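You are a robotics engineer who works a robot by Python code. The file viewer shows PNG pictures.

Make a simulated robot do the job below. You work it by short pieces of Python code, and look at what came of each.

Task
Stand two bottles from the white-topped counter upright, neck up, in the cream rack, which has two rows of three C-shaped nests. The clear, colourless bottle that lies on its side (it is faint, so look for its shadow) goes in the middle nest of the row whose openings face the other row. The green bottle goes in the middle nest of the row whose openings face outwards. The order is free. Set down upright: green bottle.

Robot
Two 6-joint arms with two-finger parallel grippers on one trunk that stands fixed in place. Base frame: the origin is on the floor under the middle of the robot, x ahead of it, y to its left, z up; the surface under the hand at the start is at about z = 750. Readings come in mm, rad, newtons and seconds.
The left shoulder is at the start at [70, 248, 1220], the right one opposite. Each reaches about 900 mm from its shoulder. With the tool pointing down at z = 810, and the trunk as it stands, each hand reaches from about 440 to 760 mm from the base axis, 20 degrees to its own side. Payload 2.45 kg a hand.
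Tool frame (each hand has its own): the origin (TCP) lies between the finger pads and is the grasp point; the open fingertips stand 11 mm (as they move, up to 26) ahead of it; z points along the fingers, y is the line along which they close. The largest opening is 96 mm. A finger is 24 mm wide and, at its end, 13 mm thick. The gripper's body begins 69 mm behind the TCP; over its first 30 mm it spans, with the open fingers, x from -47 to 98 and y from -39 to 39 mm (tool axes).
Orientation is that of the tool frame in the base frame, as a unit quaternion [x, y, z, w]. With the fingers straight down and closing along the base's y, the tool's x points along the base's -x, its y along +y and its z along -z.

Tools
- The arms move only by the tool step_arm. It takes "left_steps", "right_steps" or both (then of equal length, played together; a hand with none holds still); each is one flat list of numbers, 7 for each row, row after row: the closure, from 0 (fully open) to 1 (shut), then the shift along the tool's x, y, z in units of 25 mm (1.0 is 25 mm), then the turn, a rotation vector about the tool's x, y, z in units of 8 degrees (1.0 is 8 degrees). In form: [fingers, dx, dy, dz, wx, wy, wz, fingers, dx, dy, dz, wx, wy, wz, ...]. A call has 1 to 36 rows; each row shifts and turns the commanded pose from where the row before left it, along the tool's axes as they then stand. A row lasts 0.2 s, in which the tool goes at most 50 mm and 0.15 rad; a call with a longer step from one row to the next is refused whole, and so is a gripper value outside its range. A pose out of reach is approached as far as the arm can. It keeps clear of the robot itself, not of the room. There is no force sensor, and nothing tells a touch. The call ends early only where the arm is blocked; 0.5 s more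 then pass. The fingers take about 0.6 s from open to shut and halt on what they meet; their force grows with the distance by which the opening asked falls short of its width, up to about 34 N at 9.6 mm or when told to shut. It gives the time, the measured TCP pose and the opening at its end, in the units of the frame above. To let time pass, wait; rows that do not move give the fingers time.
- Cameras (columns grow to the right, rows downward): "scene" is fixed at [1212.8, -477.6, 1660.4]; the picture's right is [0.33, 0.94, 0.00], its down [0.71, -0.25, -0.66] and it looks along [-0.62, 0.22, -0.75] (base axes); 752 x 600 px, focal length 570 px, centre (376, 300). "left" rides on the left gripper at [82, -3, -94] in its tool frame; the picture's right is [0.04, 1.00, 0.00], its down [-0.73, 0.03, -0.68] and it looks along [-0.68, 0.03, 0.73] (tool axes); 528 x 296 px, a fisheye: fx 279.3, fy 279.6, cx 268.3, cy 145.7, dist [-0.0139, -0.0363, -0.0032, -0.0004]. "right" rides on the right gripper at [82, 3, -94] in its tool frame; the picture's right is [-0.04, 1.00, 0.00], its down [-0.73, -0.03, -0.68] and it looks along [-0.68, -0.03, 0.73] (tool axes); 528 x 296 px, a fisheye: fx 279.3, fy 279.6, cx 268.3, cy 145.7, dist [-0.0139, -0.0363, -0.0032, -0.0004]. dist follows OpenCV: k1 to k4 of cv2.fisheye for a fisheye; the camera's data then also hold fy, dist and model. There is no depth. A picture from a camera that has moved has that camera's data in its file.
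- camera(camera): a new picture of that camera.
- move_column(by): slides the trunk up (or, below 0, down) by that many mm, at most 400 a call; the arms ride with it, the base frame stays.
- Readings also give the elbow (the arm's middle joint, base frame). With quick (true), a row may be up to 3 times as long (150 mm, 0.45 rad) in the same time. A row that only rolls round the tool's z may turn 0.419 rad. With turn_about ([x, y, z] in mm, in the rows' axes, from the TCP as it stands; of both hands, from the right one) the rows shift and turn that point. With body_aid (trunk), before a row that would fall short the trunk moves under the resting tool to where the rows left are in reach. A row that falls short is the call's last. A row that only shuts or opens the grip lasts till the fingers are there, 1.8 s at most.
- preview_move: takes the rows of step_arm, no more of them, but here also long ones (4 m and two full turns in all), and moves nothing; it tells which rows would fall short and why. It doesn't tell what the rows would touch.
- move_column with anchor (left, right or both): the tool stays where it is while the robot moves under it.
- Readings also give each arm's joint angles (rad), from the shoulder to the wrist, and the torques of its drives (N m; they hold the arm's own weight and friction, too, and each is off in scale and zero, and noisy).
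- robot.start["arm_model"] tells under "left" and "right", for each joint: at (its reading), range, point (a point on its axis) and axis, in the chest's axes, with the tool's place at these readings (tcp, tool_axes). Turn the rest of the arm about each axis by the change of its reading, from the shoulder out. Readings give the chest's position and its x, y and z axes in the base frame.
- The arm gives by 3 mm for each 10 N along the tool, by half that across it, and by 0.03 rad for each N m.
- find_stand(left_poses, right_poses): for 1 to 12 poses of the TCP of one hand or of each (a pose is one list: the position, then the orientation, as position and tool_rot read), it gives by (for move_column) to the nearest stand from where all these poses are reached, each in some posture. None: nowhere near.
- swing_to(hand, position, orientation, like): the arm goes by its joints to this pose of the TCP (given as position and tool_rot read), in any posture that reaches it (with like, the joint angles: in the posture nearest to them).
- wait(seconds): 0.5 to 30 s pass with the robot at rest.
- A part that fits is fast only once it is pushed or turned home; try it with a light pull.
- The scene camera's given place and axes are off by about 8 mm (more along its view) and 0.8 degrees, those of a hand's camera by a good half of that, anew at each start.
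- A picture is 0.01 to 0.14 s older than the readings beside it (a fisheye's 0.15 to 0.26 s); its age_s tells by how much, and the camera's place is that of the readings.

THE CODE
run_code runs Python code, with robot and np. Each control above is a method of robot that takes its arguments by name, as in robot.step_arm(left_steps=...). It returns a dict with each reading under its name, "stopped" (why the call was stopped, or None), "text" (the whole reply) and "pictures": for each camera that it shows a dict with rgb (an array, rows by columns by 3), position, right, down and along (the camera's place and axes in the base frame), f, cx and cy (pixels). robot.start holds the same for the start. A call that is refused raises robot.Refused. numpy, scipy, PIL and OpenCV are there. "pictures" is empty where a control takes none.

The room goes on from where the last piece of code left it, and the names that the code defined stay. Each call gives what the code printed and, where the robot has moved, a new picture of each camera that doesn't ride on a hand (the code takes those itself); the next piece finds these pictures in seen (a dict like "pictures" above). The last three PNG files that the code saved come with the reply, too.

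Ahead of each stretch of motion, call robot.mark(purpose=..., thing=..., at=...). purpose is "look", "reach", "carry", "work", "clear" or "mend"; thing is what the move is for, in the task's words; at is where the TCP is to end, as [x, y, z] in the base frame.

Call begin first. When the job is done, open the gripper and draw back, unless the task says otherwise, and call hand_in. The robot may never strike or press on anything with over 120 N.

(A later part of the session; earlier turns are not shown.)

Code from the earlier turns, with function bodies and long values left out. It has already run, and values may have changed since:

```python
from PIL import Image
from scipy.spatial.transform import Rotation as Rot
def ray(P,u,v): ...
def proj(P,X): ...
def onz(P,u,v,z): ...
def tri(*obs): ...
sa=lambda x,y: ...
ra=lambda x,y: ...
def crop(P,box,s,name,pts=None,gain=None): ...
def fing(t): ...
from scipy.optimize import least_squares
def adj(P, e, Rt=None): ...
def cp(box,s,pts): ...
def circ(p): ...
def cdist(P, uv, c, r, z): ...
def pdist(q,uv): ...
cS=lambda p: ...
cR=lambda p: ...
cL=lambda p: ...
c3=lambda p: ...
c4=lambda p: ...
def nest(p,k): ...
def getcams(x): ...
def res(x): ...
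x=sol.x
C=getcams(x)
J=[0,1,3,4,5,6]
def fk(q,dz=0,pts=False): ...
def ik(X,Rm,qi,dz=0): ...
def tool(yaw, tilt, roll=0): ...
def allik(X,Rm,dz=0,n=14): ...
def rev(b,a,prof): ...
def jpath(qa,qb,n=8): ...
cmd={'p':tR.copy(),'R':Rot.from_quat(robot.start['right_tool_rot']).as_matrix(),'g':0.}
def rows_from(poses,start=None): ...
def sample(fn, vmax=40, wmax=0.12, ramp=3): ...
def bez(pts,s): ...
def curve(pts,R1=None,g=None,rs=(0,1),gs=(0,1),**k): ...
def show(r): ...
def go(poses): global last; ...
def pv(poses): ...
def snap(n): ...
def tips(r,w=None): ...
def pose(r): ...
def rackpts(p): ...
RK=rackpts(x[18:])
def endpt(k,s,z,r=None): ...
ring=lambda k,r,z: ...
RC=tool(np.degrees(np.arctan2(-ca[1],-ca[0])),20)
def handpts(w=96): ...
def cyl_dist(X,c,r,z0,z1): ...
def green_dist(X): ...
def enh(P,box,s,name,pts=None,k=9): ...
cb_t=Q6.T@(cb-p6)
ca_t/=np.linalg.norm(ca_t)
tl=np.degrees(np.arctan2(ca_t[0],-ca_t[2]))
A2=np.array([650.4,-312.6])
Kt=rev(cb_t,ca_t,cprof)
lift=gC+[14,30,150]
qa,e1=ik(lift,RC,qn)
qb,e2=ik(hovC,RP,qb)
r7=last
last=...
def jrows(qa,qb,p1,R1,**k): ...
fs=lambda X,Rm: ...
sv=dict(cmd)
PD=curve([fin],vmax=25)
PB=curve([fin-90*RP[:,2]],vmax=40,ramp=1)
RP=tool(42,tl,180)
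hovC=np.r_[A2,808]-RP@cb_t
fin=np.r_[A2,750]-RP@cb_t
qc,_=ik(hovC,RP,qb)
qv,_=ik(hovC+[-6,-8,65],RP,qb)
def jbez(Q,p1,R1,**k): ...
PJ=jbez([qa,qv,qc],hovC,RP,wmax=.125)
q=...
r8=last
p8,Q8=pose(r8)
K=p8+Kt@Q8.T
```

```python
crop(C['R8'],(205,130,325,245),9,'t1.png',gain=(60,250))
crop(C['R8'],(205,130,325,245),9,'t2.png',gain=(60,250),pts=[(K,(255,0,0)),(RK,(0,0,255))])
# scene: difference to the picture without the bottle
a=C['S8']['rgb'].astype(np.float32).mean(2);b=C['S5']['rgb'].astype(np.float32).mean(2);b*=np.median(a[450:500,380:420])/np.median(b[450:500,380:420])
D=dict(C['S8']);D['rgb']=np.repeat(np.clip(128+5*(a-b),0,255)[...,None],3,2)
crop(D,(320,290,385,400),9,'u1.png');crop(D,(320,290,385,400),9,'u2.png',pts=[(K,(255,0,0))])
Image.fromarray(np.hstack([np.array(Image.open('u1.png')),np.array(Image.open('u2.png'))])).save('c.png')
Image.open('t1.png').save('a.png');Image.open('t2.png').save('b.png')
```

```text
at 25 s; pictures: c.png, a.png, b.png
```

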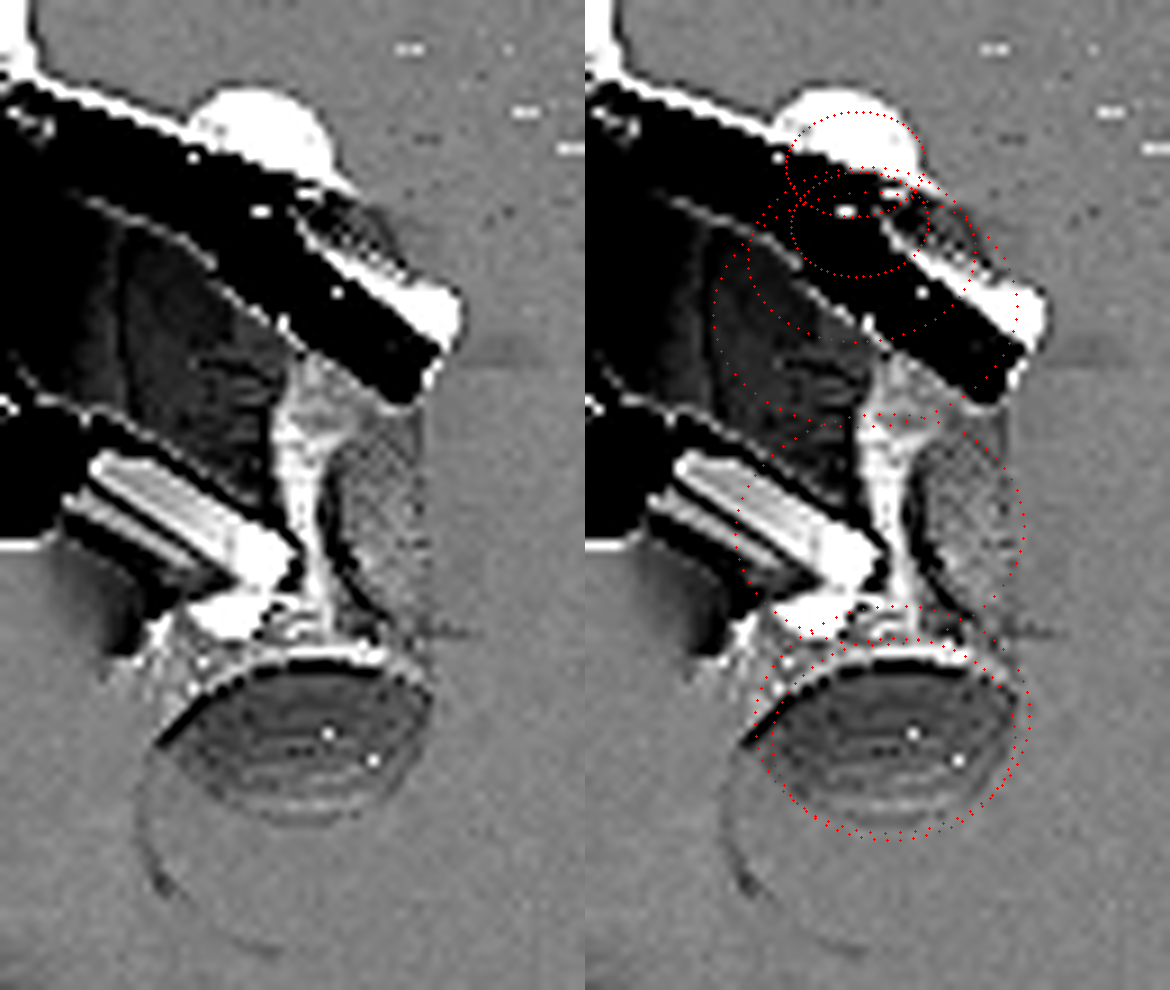

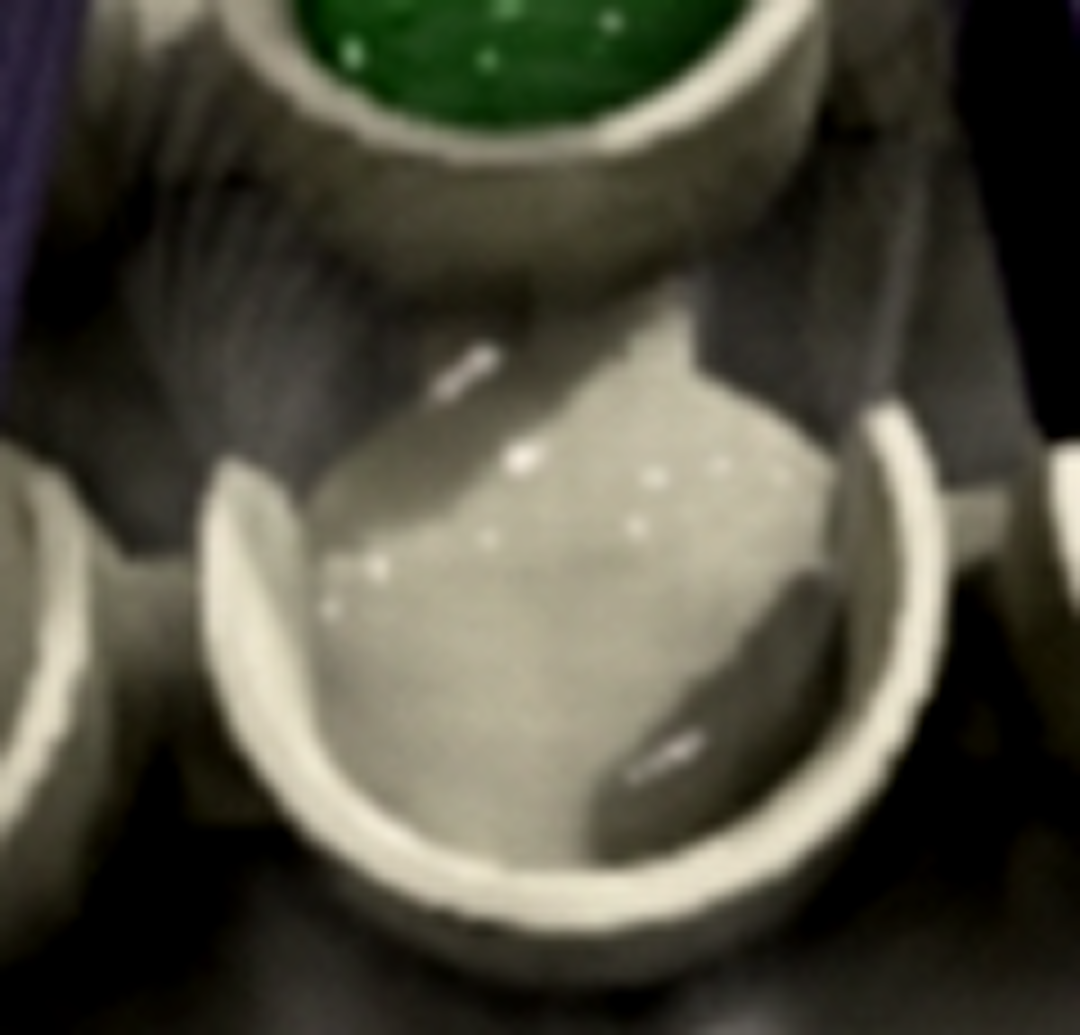

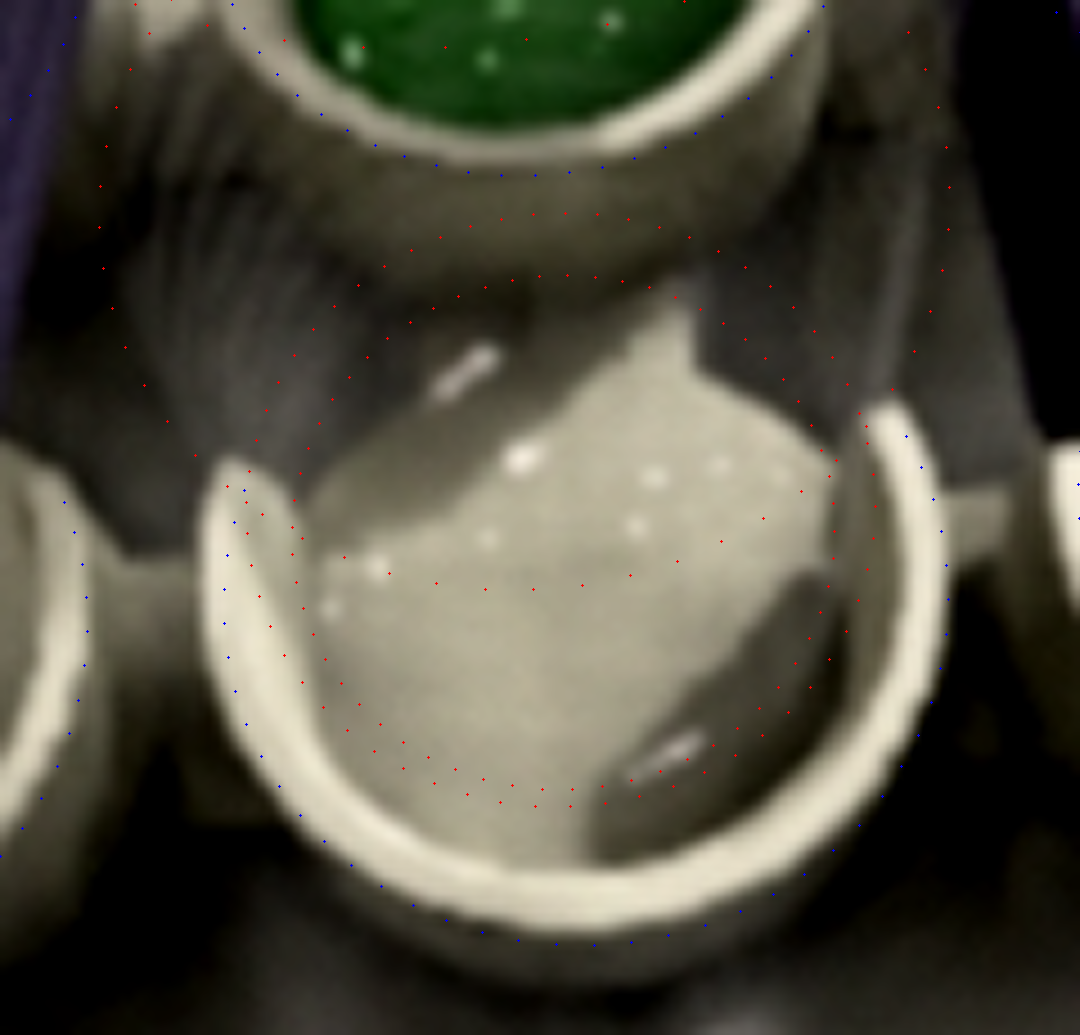

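```python
cz=lambda p:cp((205,130),9,p)
obs=[((0,1),cz([(212,520),(215,620),(250,745),(330,838),(430,895),(560,915),(700,885),(820,810),(900,700),(933,570),(915,460)])),
((1,1),cz([(235,20),(320,100),(410,143),(510,155),(620,138),(720,90),(790,20)])),
((0,0),cz([(70,530),(78,640),(50,740),(10,810)])),
((0,2),c3([(1168,505),(1188,560),(1170,620),(1125,657),(970,550)])),
((1,2),c3([(1106,298),(1130,345),(1118,392)]))]
Rc=C['R8']
def r8res(d):
    Q=dict(Rc);Q['position']=Rc['position']+d
    return np.concatenate([cdist(Q,uv,nest(x[18:],k),x[23],x[25]) for k,uv in obs])
s=least_squares(r8res,np.zeros(3),loss='soft_l1');print('hand offset from rims',s.x,np.std(s.fun))
# scene: base silhouette
cu=lambda p:cp((320,290),9,p)
sil=cu([(190,765),(240,810),(305,826),(370,805),(415,755),(433,700)])
for z in(809,811,813):
  for rr in(24,25):
    s2=least_squares(lambda c:cdist(C['S8'],sil,c,rr,z+2),[648.,-312.]);print(z,rr,s2.x,np.std(s2.fun))
print('mouth',onz(C['S8'],*cu([(258,143)])[0],811+174),'model',p8+Q8@(cb_t+174*ca_t))
Tp=np.array([p8+Q8@[dx,s_*24.8,23.5] for s_ in(-1,1) for dx in(-12,12)])
crop(C['S8'],(310,295,390,375),12,'a.png',pts=[(Tp,(255,0,0))])
```

```text
hand offset from rims [-1.036 -2.666  0.697] 0.5620716014156046
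809 24 [ 644.958 -311.035] 0.4400347866133969
809 25 [ 643.665 -310.995] 0.33412954852428006
811 24 [ 646.219 -311.405] 0.4308790730438869
811 25 [ 644.925 -311.365] 0.33212000283047044
813 24 [ 647.48  -311.775] 0.42195223821685846
813 25 [ 646.184 -311.735] 0.3306476327749435
mouth [ 643.778 -313.19   985.   ] model [ 648.186 -312.476  984.197]
at 25 s; pictures: a.png
```

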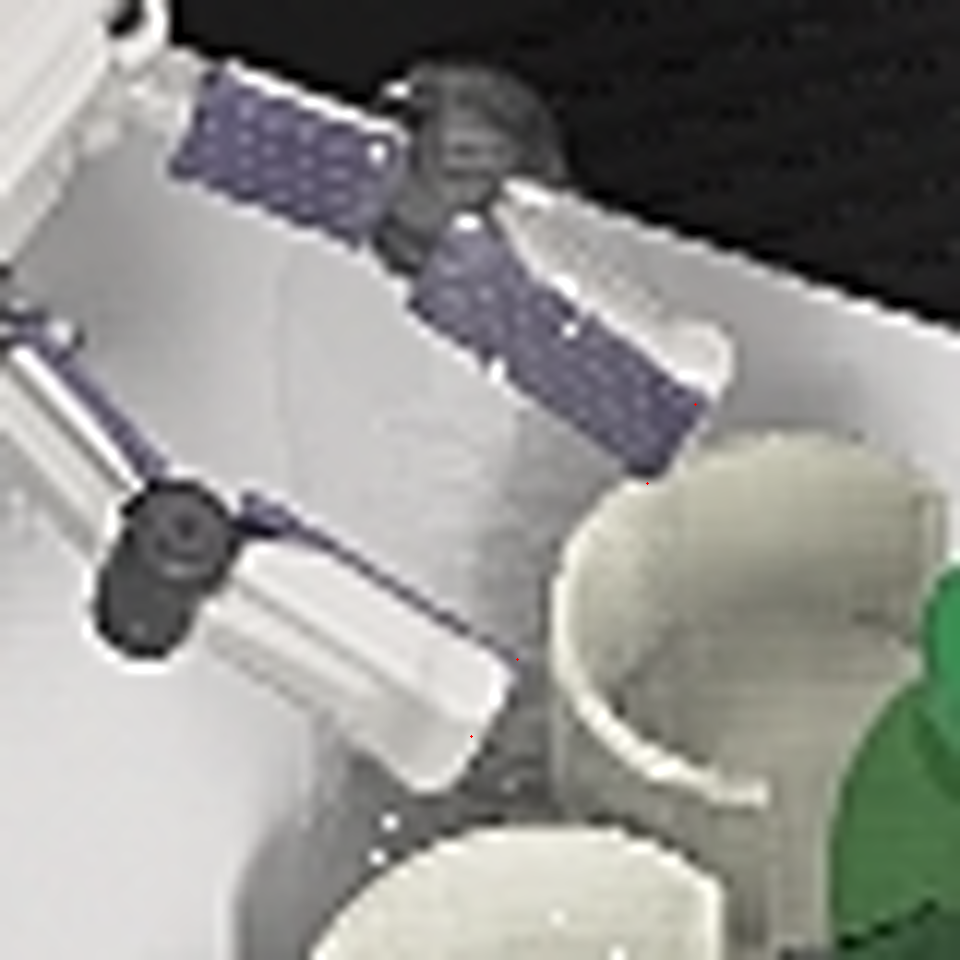

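```python
fin2=hovC+[3.5,1.8,-61]
robot.mark(purpose='carry',thing='clear bottle',at=list(map(float,fin2)))
P=curve([hovC+[4,2,-8],hovC+[3.5,1.8,-25],fin2],vmax=15)
go(P);r9=last
snap('R9');snap('S9')
p9,Q9=pose(r9);K=p9+Kt@Q9.T;print(p9+Q9@cb_t,Q9@ca_t)
crop(C['R9'],(0,0,528,296),3,'a.png',pts=[(RK,(0,0,255))])
crop(C['S9'],(290,280,450,470),6,'b.png',pts=[(RK,(0,0,255))])
a=C['S9']['rgb'].astype(np.float32).mean(2);b=C['S5']['rgb'].astype(np.float32).mean(2);b*=np.median(a[450:500,380:420])/np.median(b[450:500,380:420])
D=dict(C['S9']);D['rgb']=np.repeat(np.clip(128+5*(a-b),0,255)[...,None],3,2)
Kn=rev(np.r_[nest(x[18:],(0,1)),750],[0,0,1],[(2,24.5),(8,26),(135,26),(174,12)])
crop(D,(320,310,385,420),9,'u1.png');crop(D,(320,310,385,420),9,'u2.png',pts=[(Kn,(255,0,0))])
Image.fromarray(np.hstack([np.array(Image.open('u1.png')),np.array(Image.open('u2.png'))])).save('c.png')
Image.open('a.png').copy().save('a.png');Image.open('b.png').copy().save('b.png')
```

```text
t 26.3 stopped None pos [645.2, -316.7, 855.0] cmd [ 646.7 -317.3  849.6] rot err deg [ 0.19 -0.39 -0.12] width 49.6 q [1.676, 0.468, 0.0, 1.461, 1.866, -1.117, 0.187] tq [21.47, -1.53, 0.16, -1.6, 0.13, -0.69, -0.03] chest [4.4, -1.1, 1218.9]
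[ 653.123 -309.875  752.425] [-0.007 -0.003  1.   ]
at 26 s; pictures: scene, c.png, a.png, b.png
```

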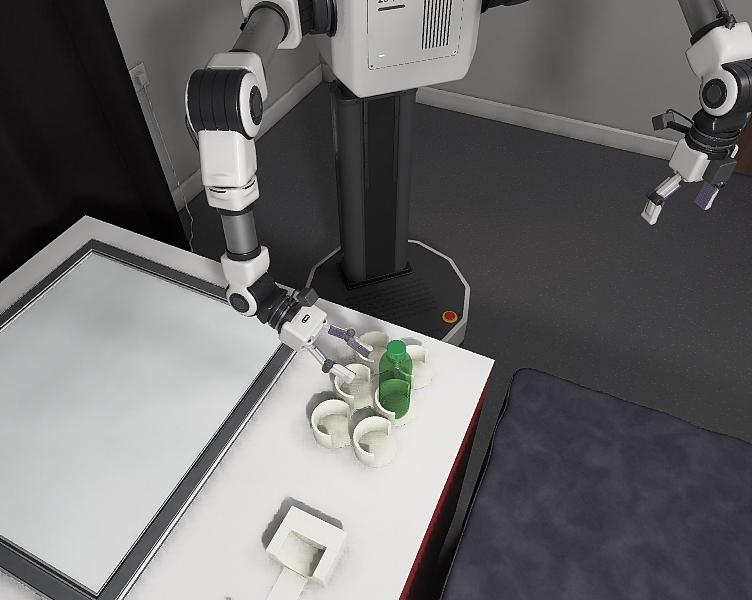

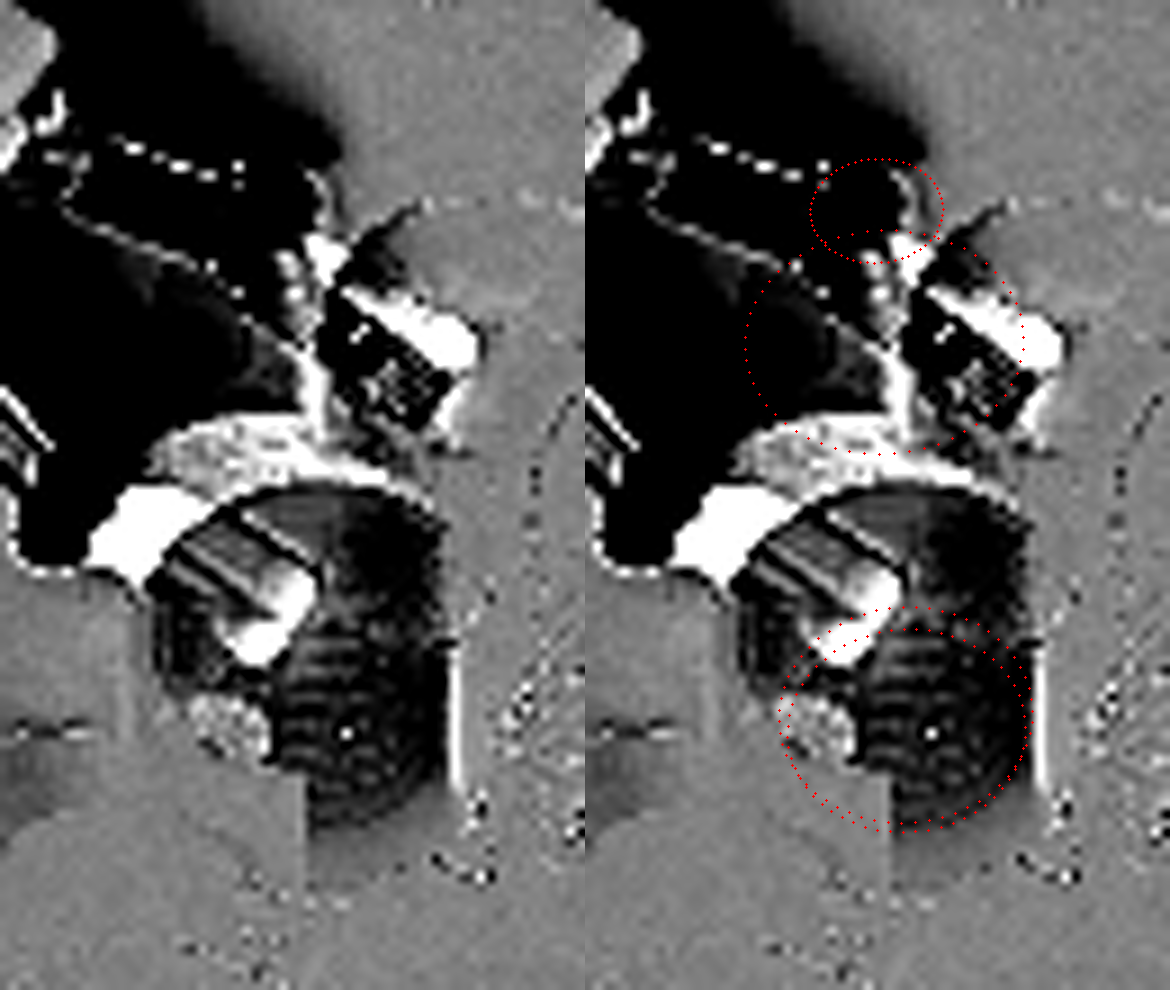

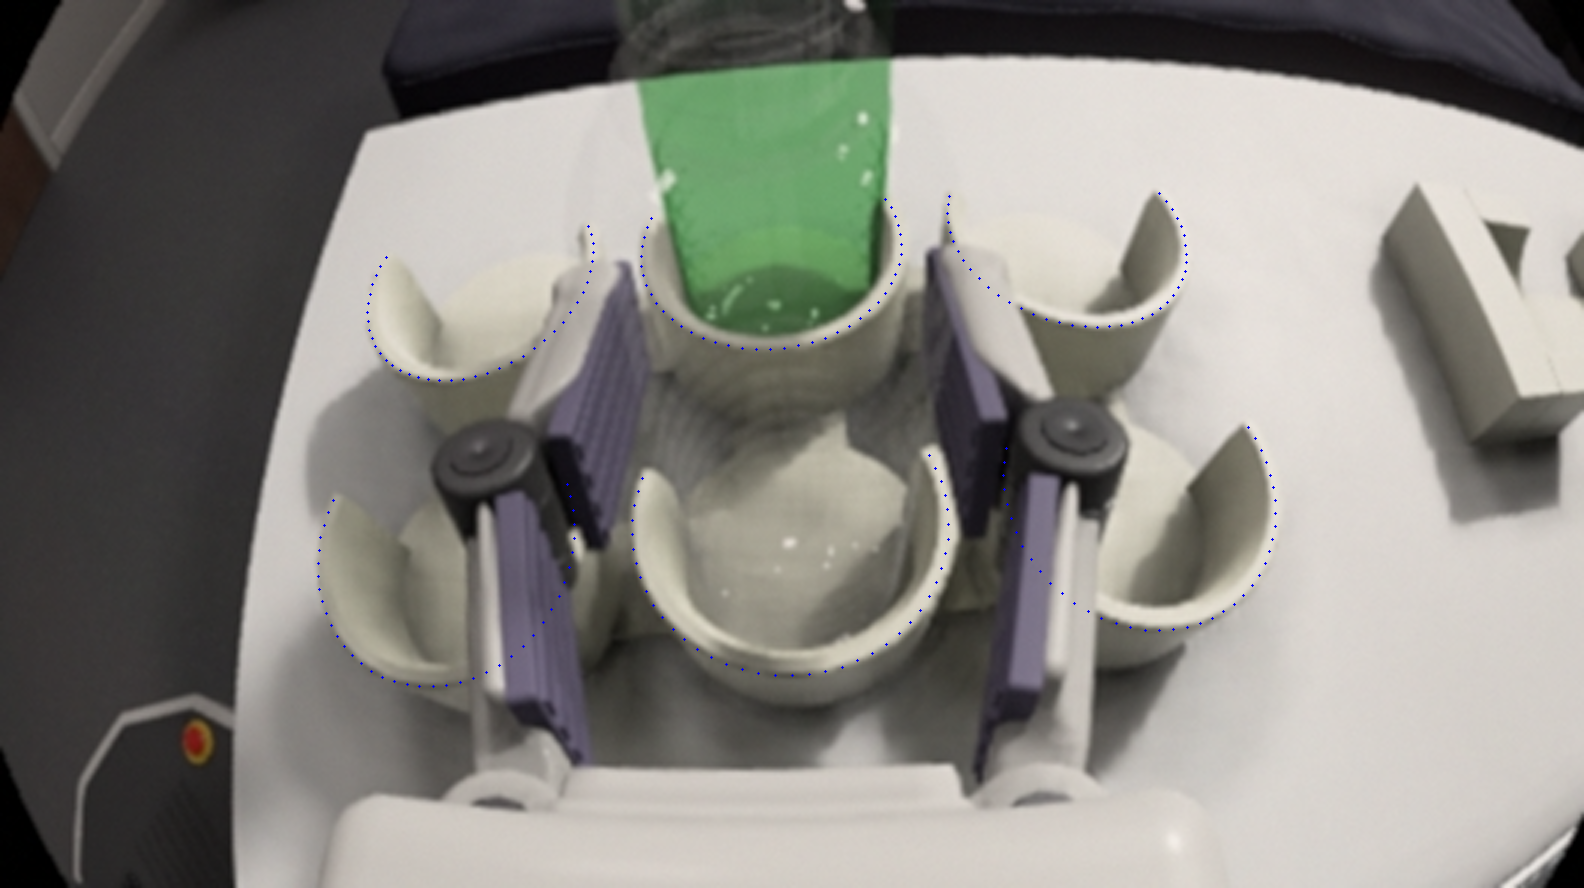

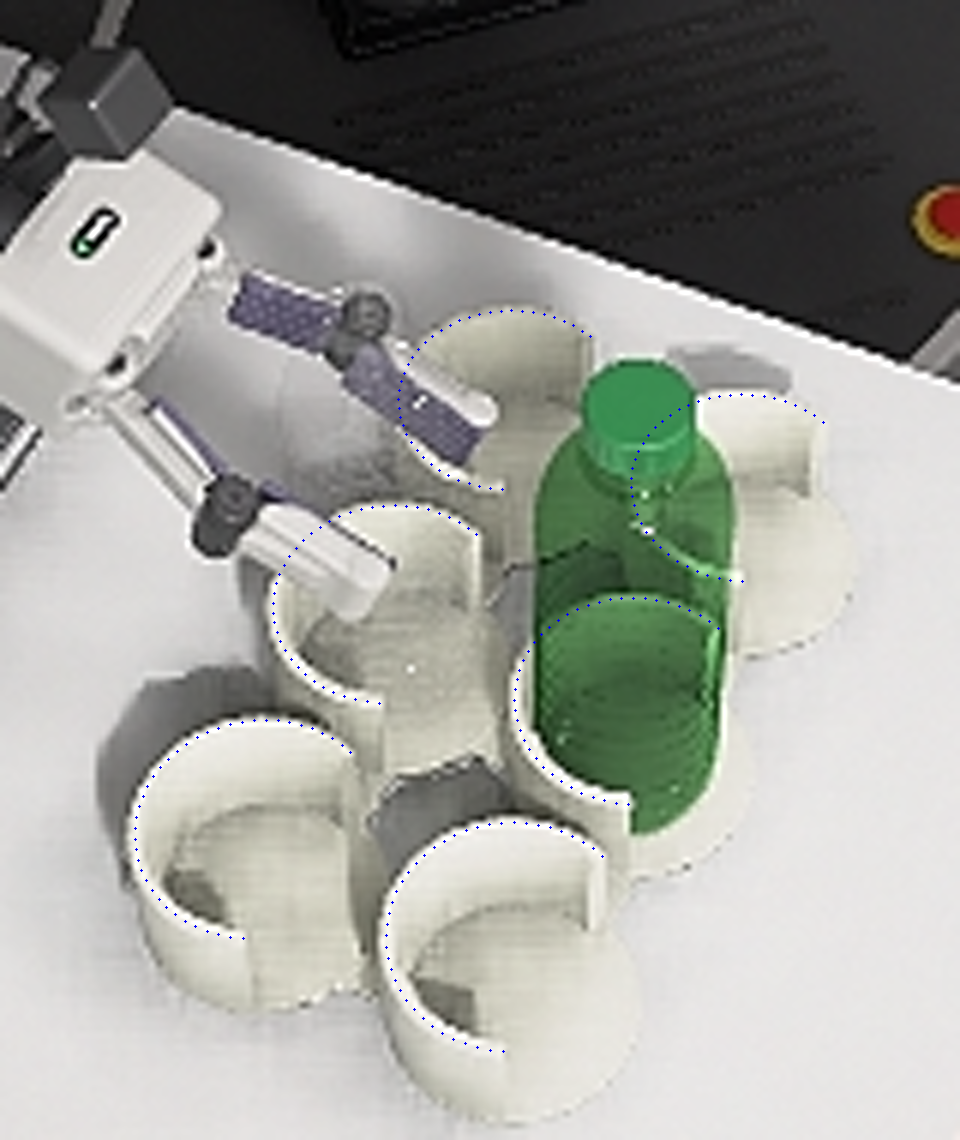

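```python
t0=fin2+[0,0,1.5];back=t0-135*RP[:,2]+[0,0,35]
P1=[(t0,RP,0.47),(t0,RP,0.25),(t0-2*RP[:,2],RP,0.)]
sv=dict(cmd);cmd.update(p=P1[-1][0],g=0.);P1+=curve([t0-85*RP[:,2],back],vmax=32,ramp=3);cmd.update(sv)
r=robot.preview_move(right_steps=rows_from(P1));print(r['text']);assert 'every row' in r['text']
robot.mark(purpose='clear',thing='clear bottle',at=list(map(float,back)))
go(P1);r10=last
snap('R10');snap('S10')
crop(C['R10'],(0,0,528,296),3,'a.png')
crop(C['S10'],(290,280,450,470),6,'b.png',pts=[(RK,(0,0,255))])
a=C['S10']['rgb'].astype(np.float32).mean(2);b=C['S5']['rgb'].astype(np.float32).mean(2);b*=np.median(a[450:500,380:420])/np.median(b[450:500,380:420])
D=dict(C['S10']);D['rgb']=np.repeat(np.clip(128+4*(a-b),0,255)[...,None],3,2)
crop(D,(320,310,385,420),9,'u1.png');crop(D,(320,310,385,420),9,'u2.png',pts=[(Kn,(255,0,0))])
Image.fromarray(np.hstack([np.array(Image.open('u1.png')),np.array(Image.open('u2.png'))])).save('c.png')
Image.open('a.png').copy().save('a.png');Image.open('b.png').copy().save('b.png')
```

```text
every row is in reach
t 28.7 stopped None pos [551.7, -402.3, 933.5] cmd [ 552.5 -402.1  932.7] rot err deg [ 0.1  -0.06  0.07] width 96.0 q [2.047, 0.96, 0.0, 1.77, 1.41, -0.852, 0.148] tq [16.72, -10.63, 0.16, -1.12, -0.03, -1.41, 0.02] chest [6.0, -1.3, 1218.8]
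at 29 s; pictures: scene, c.png, a.png, b.png
```

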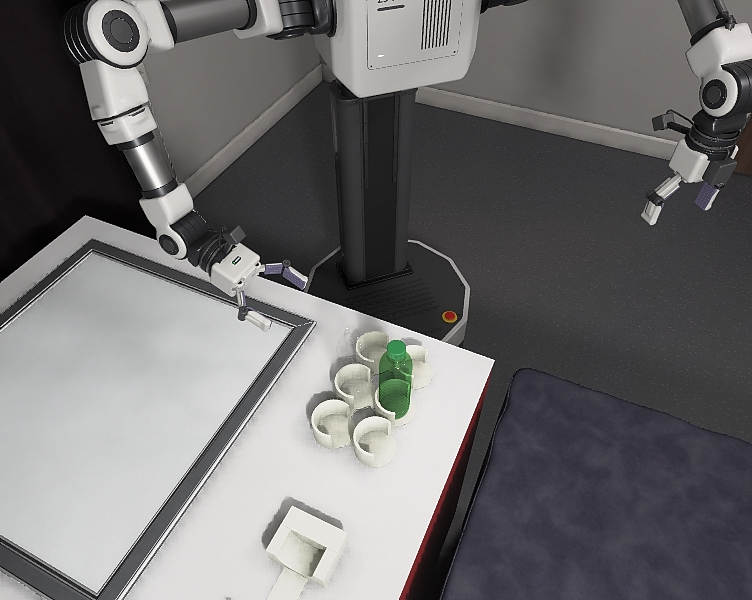

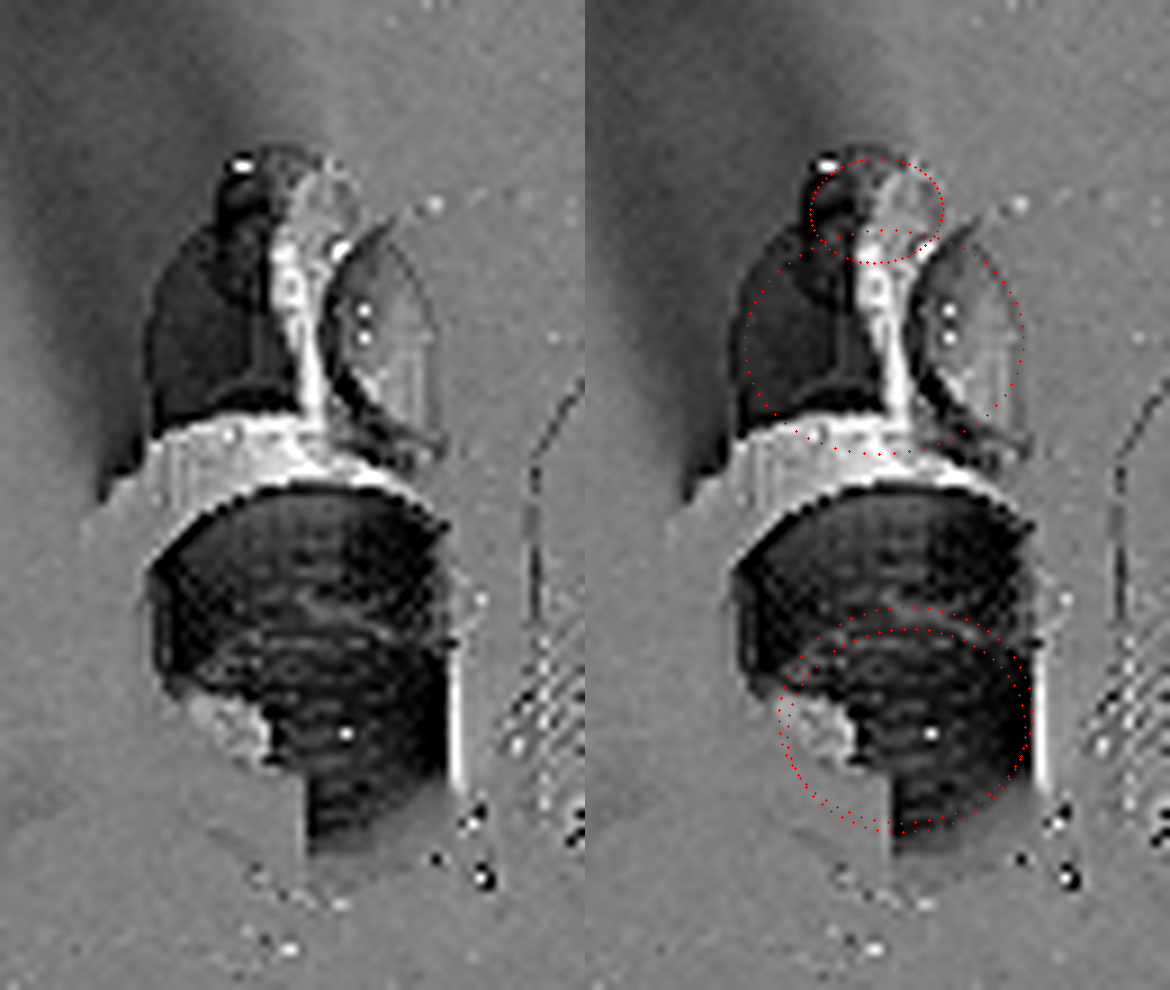

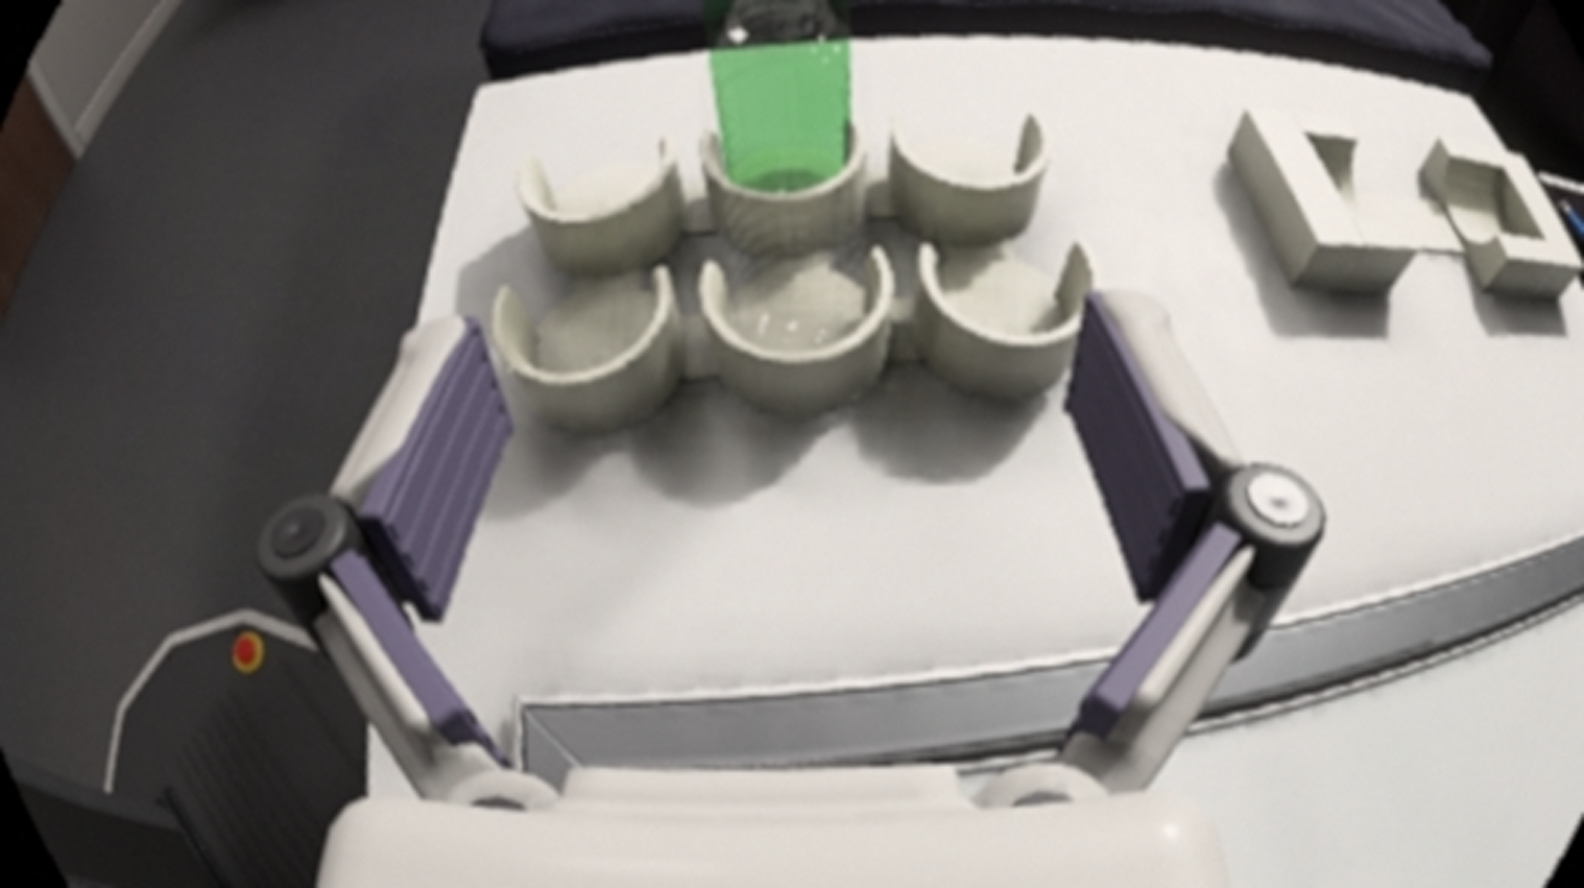

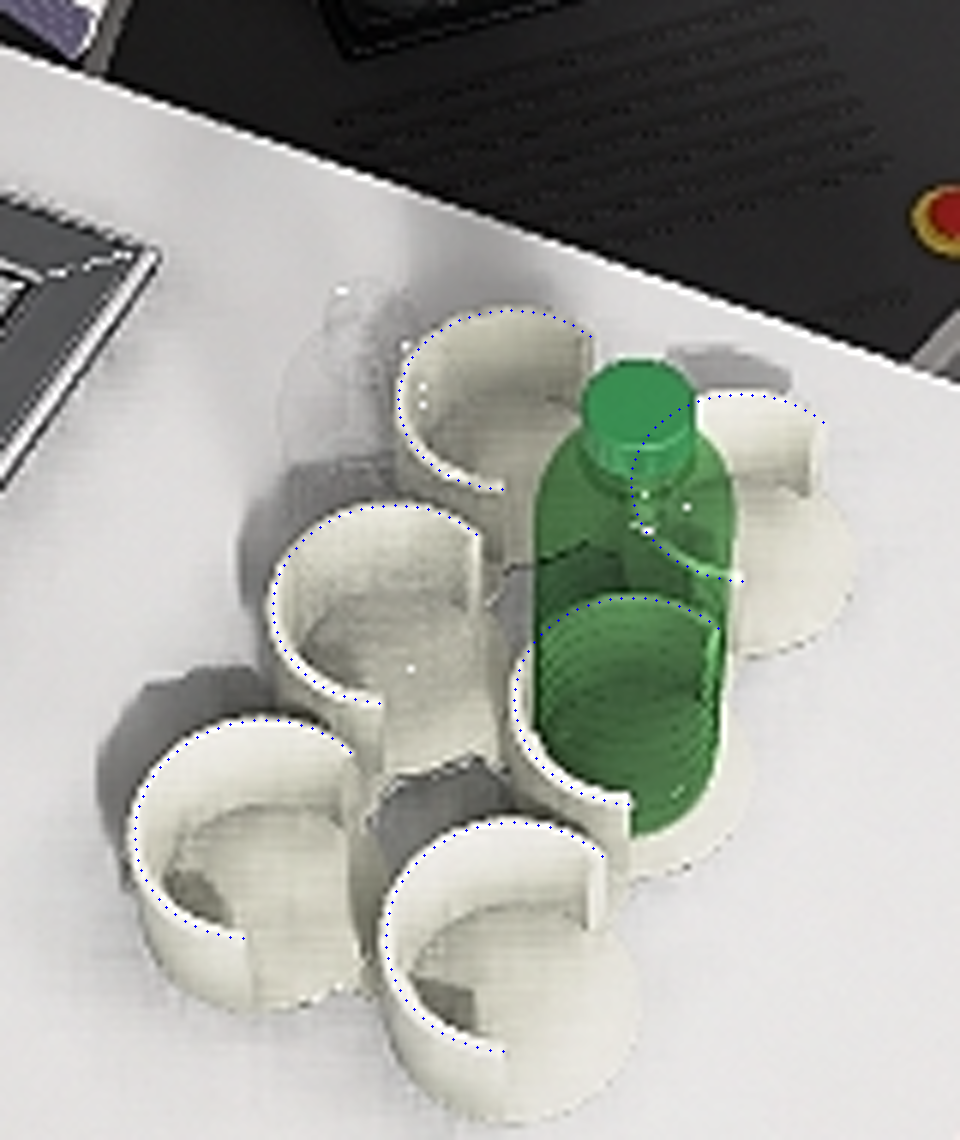

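Request:
hand_in()

```text
Handed in.
```

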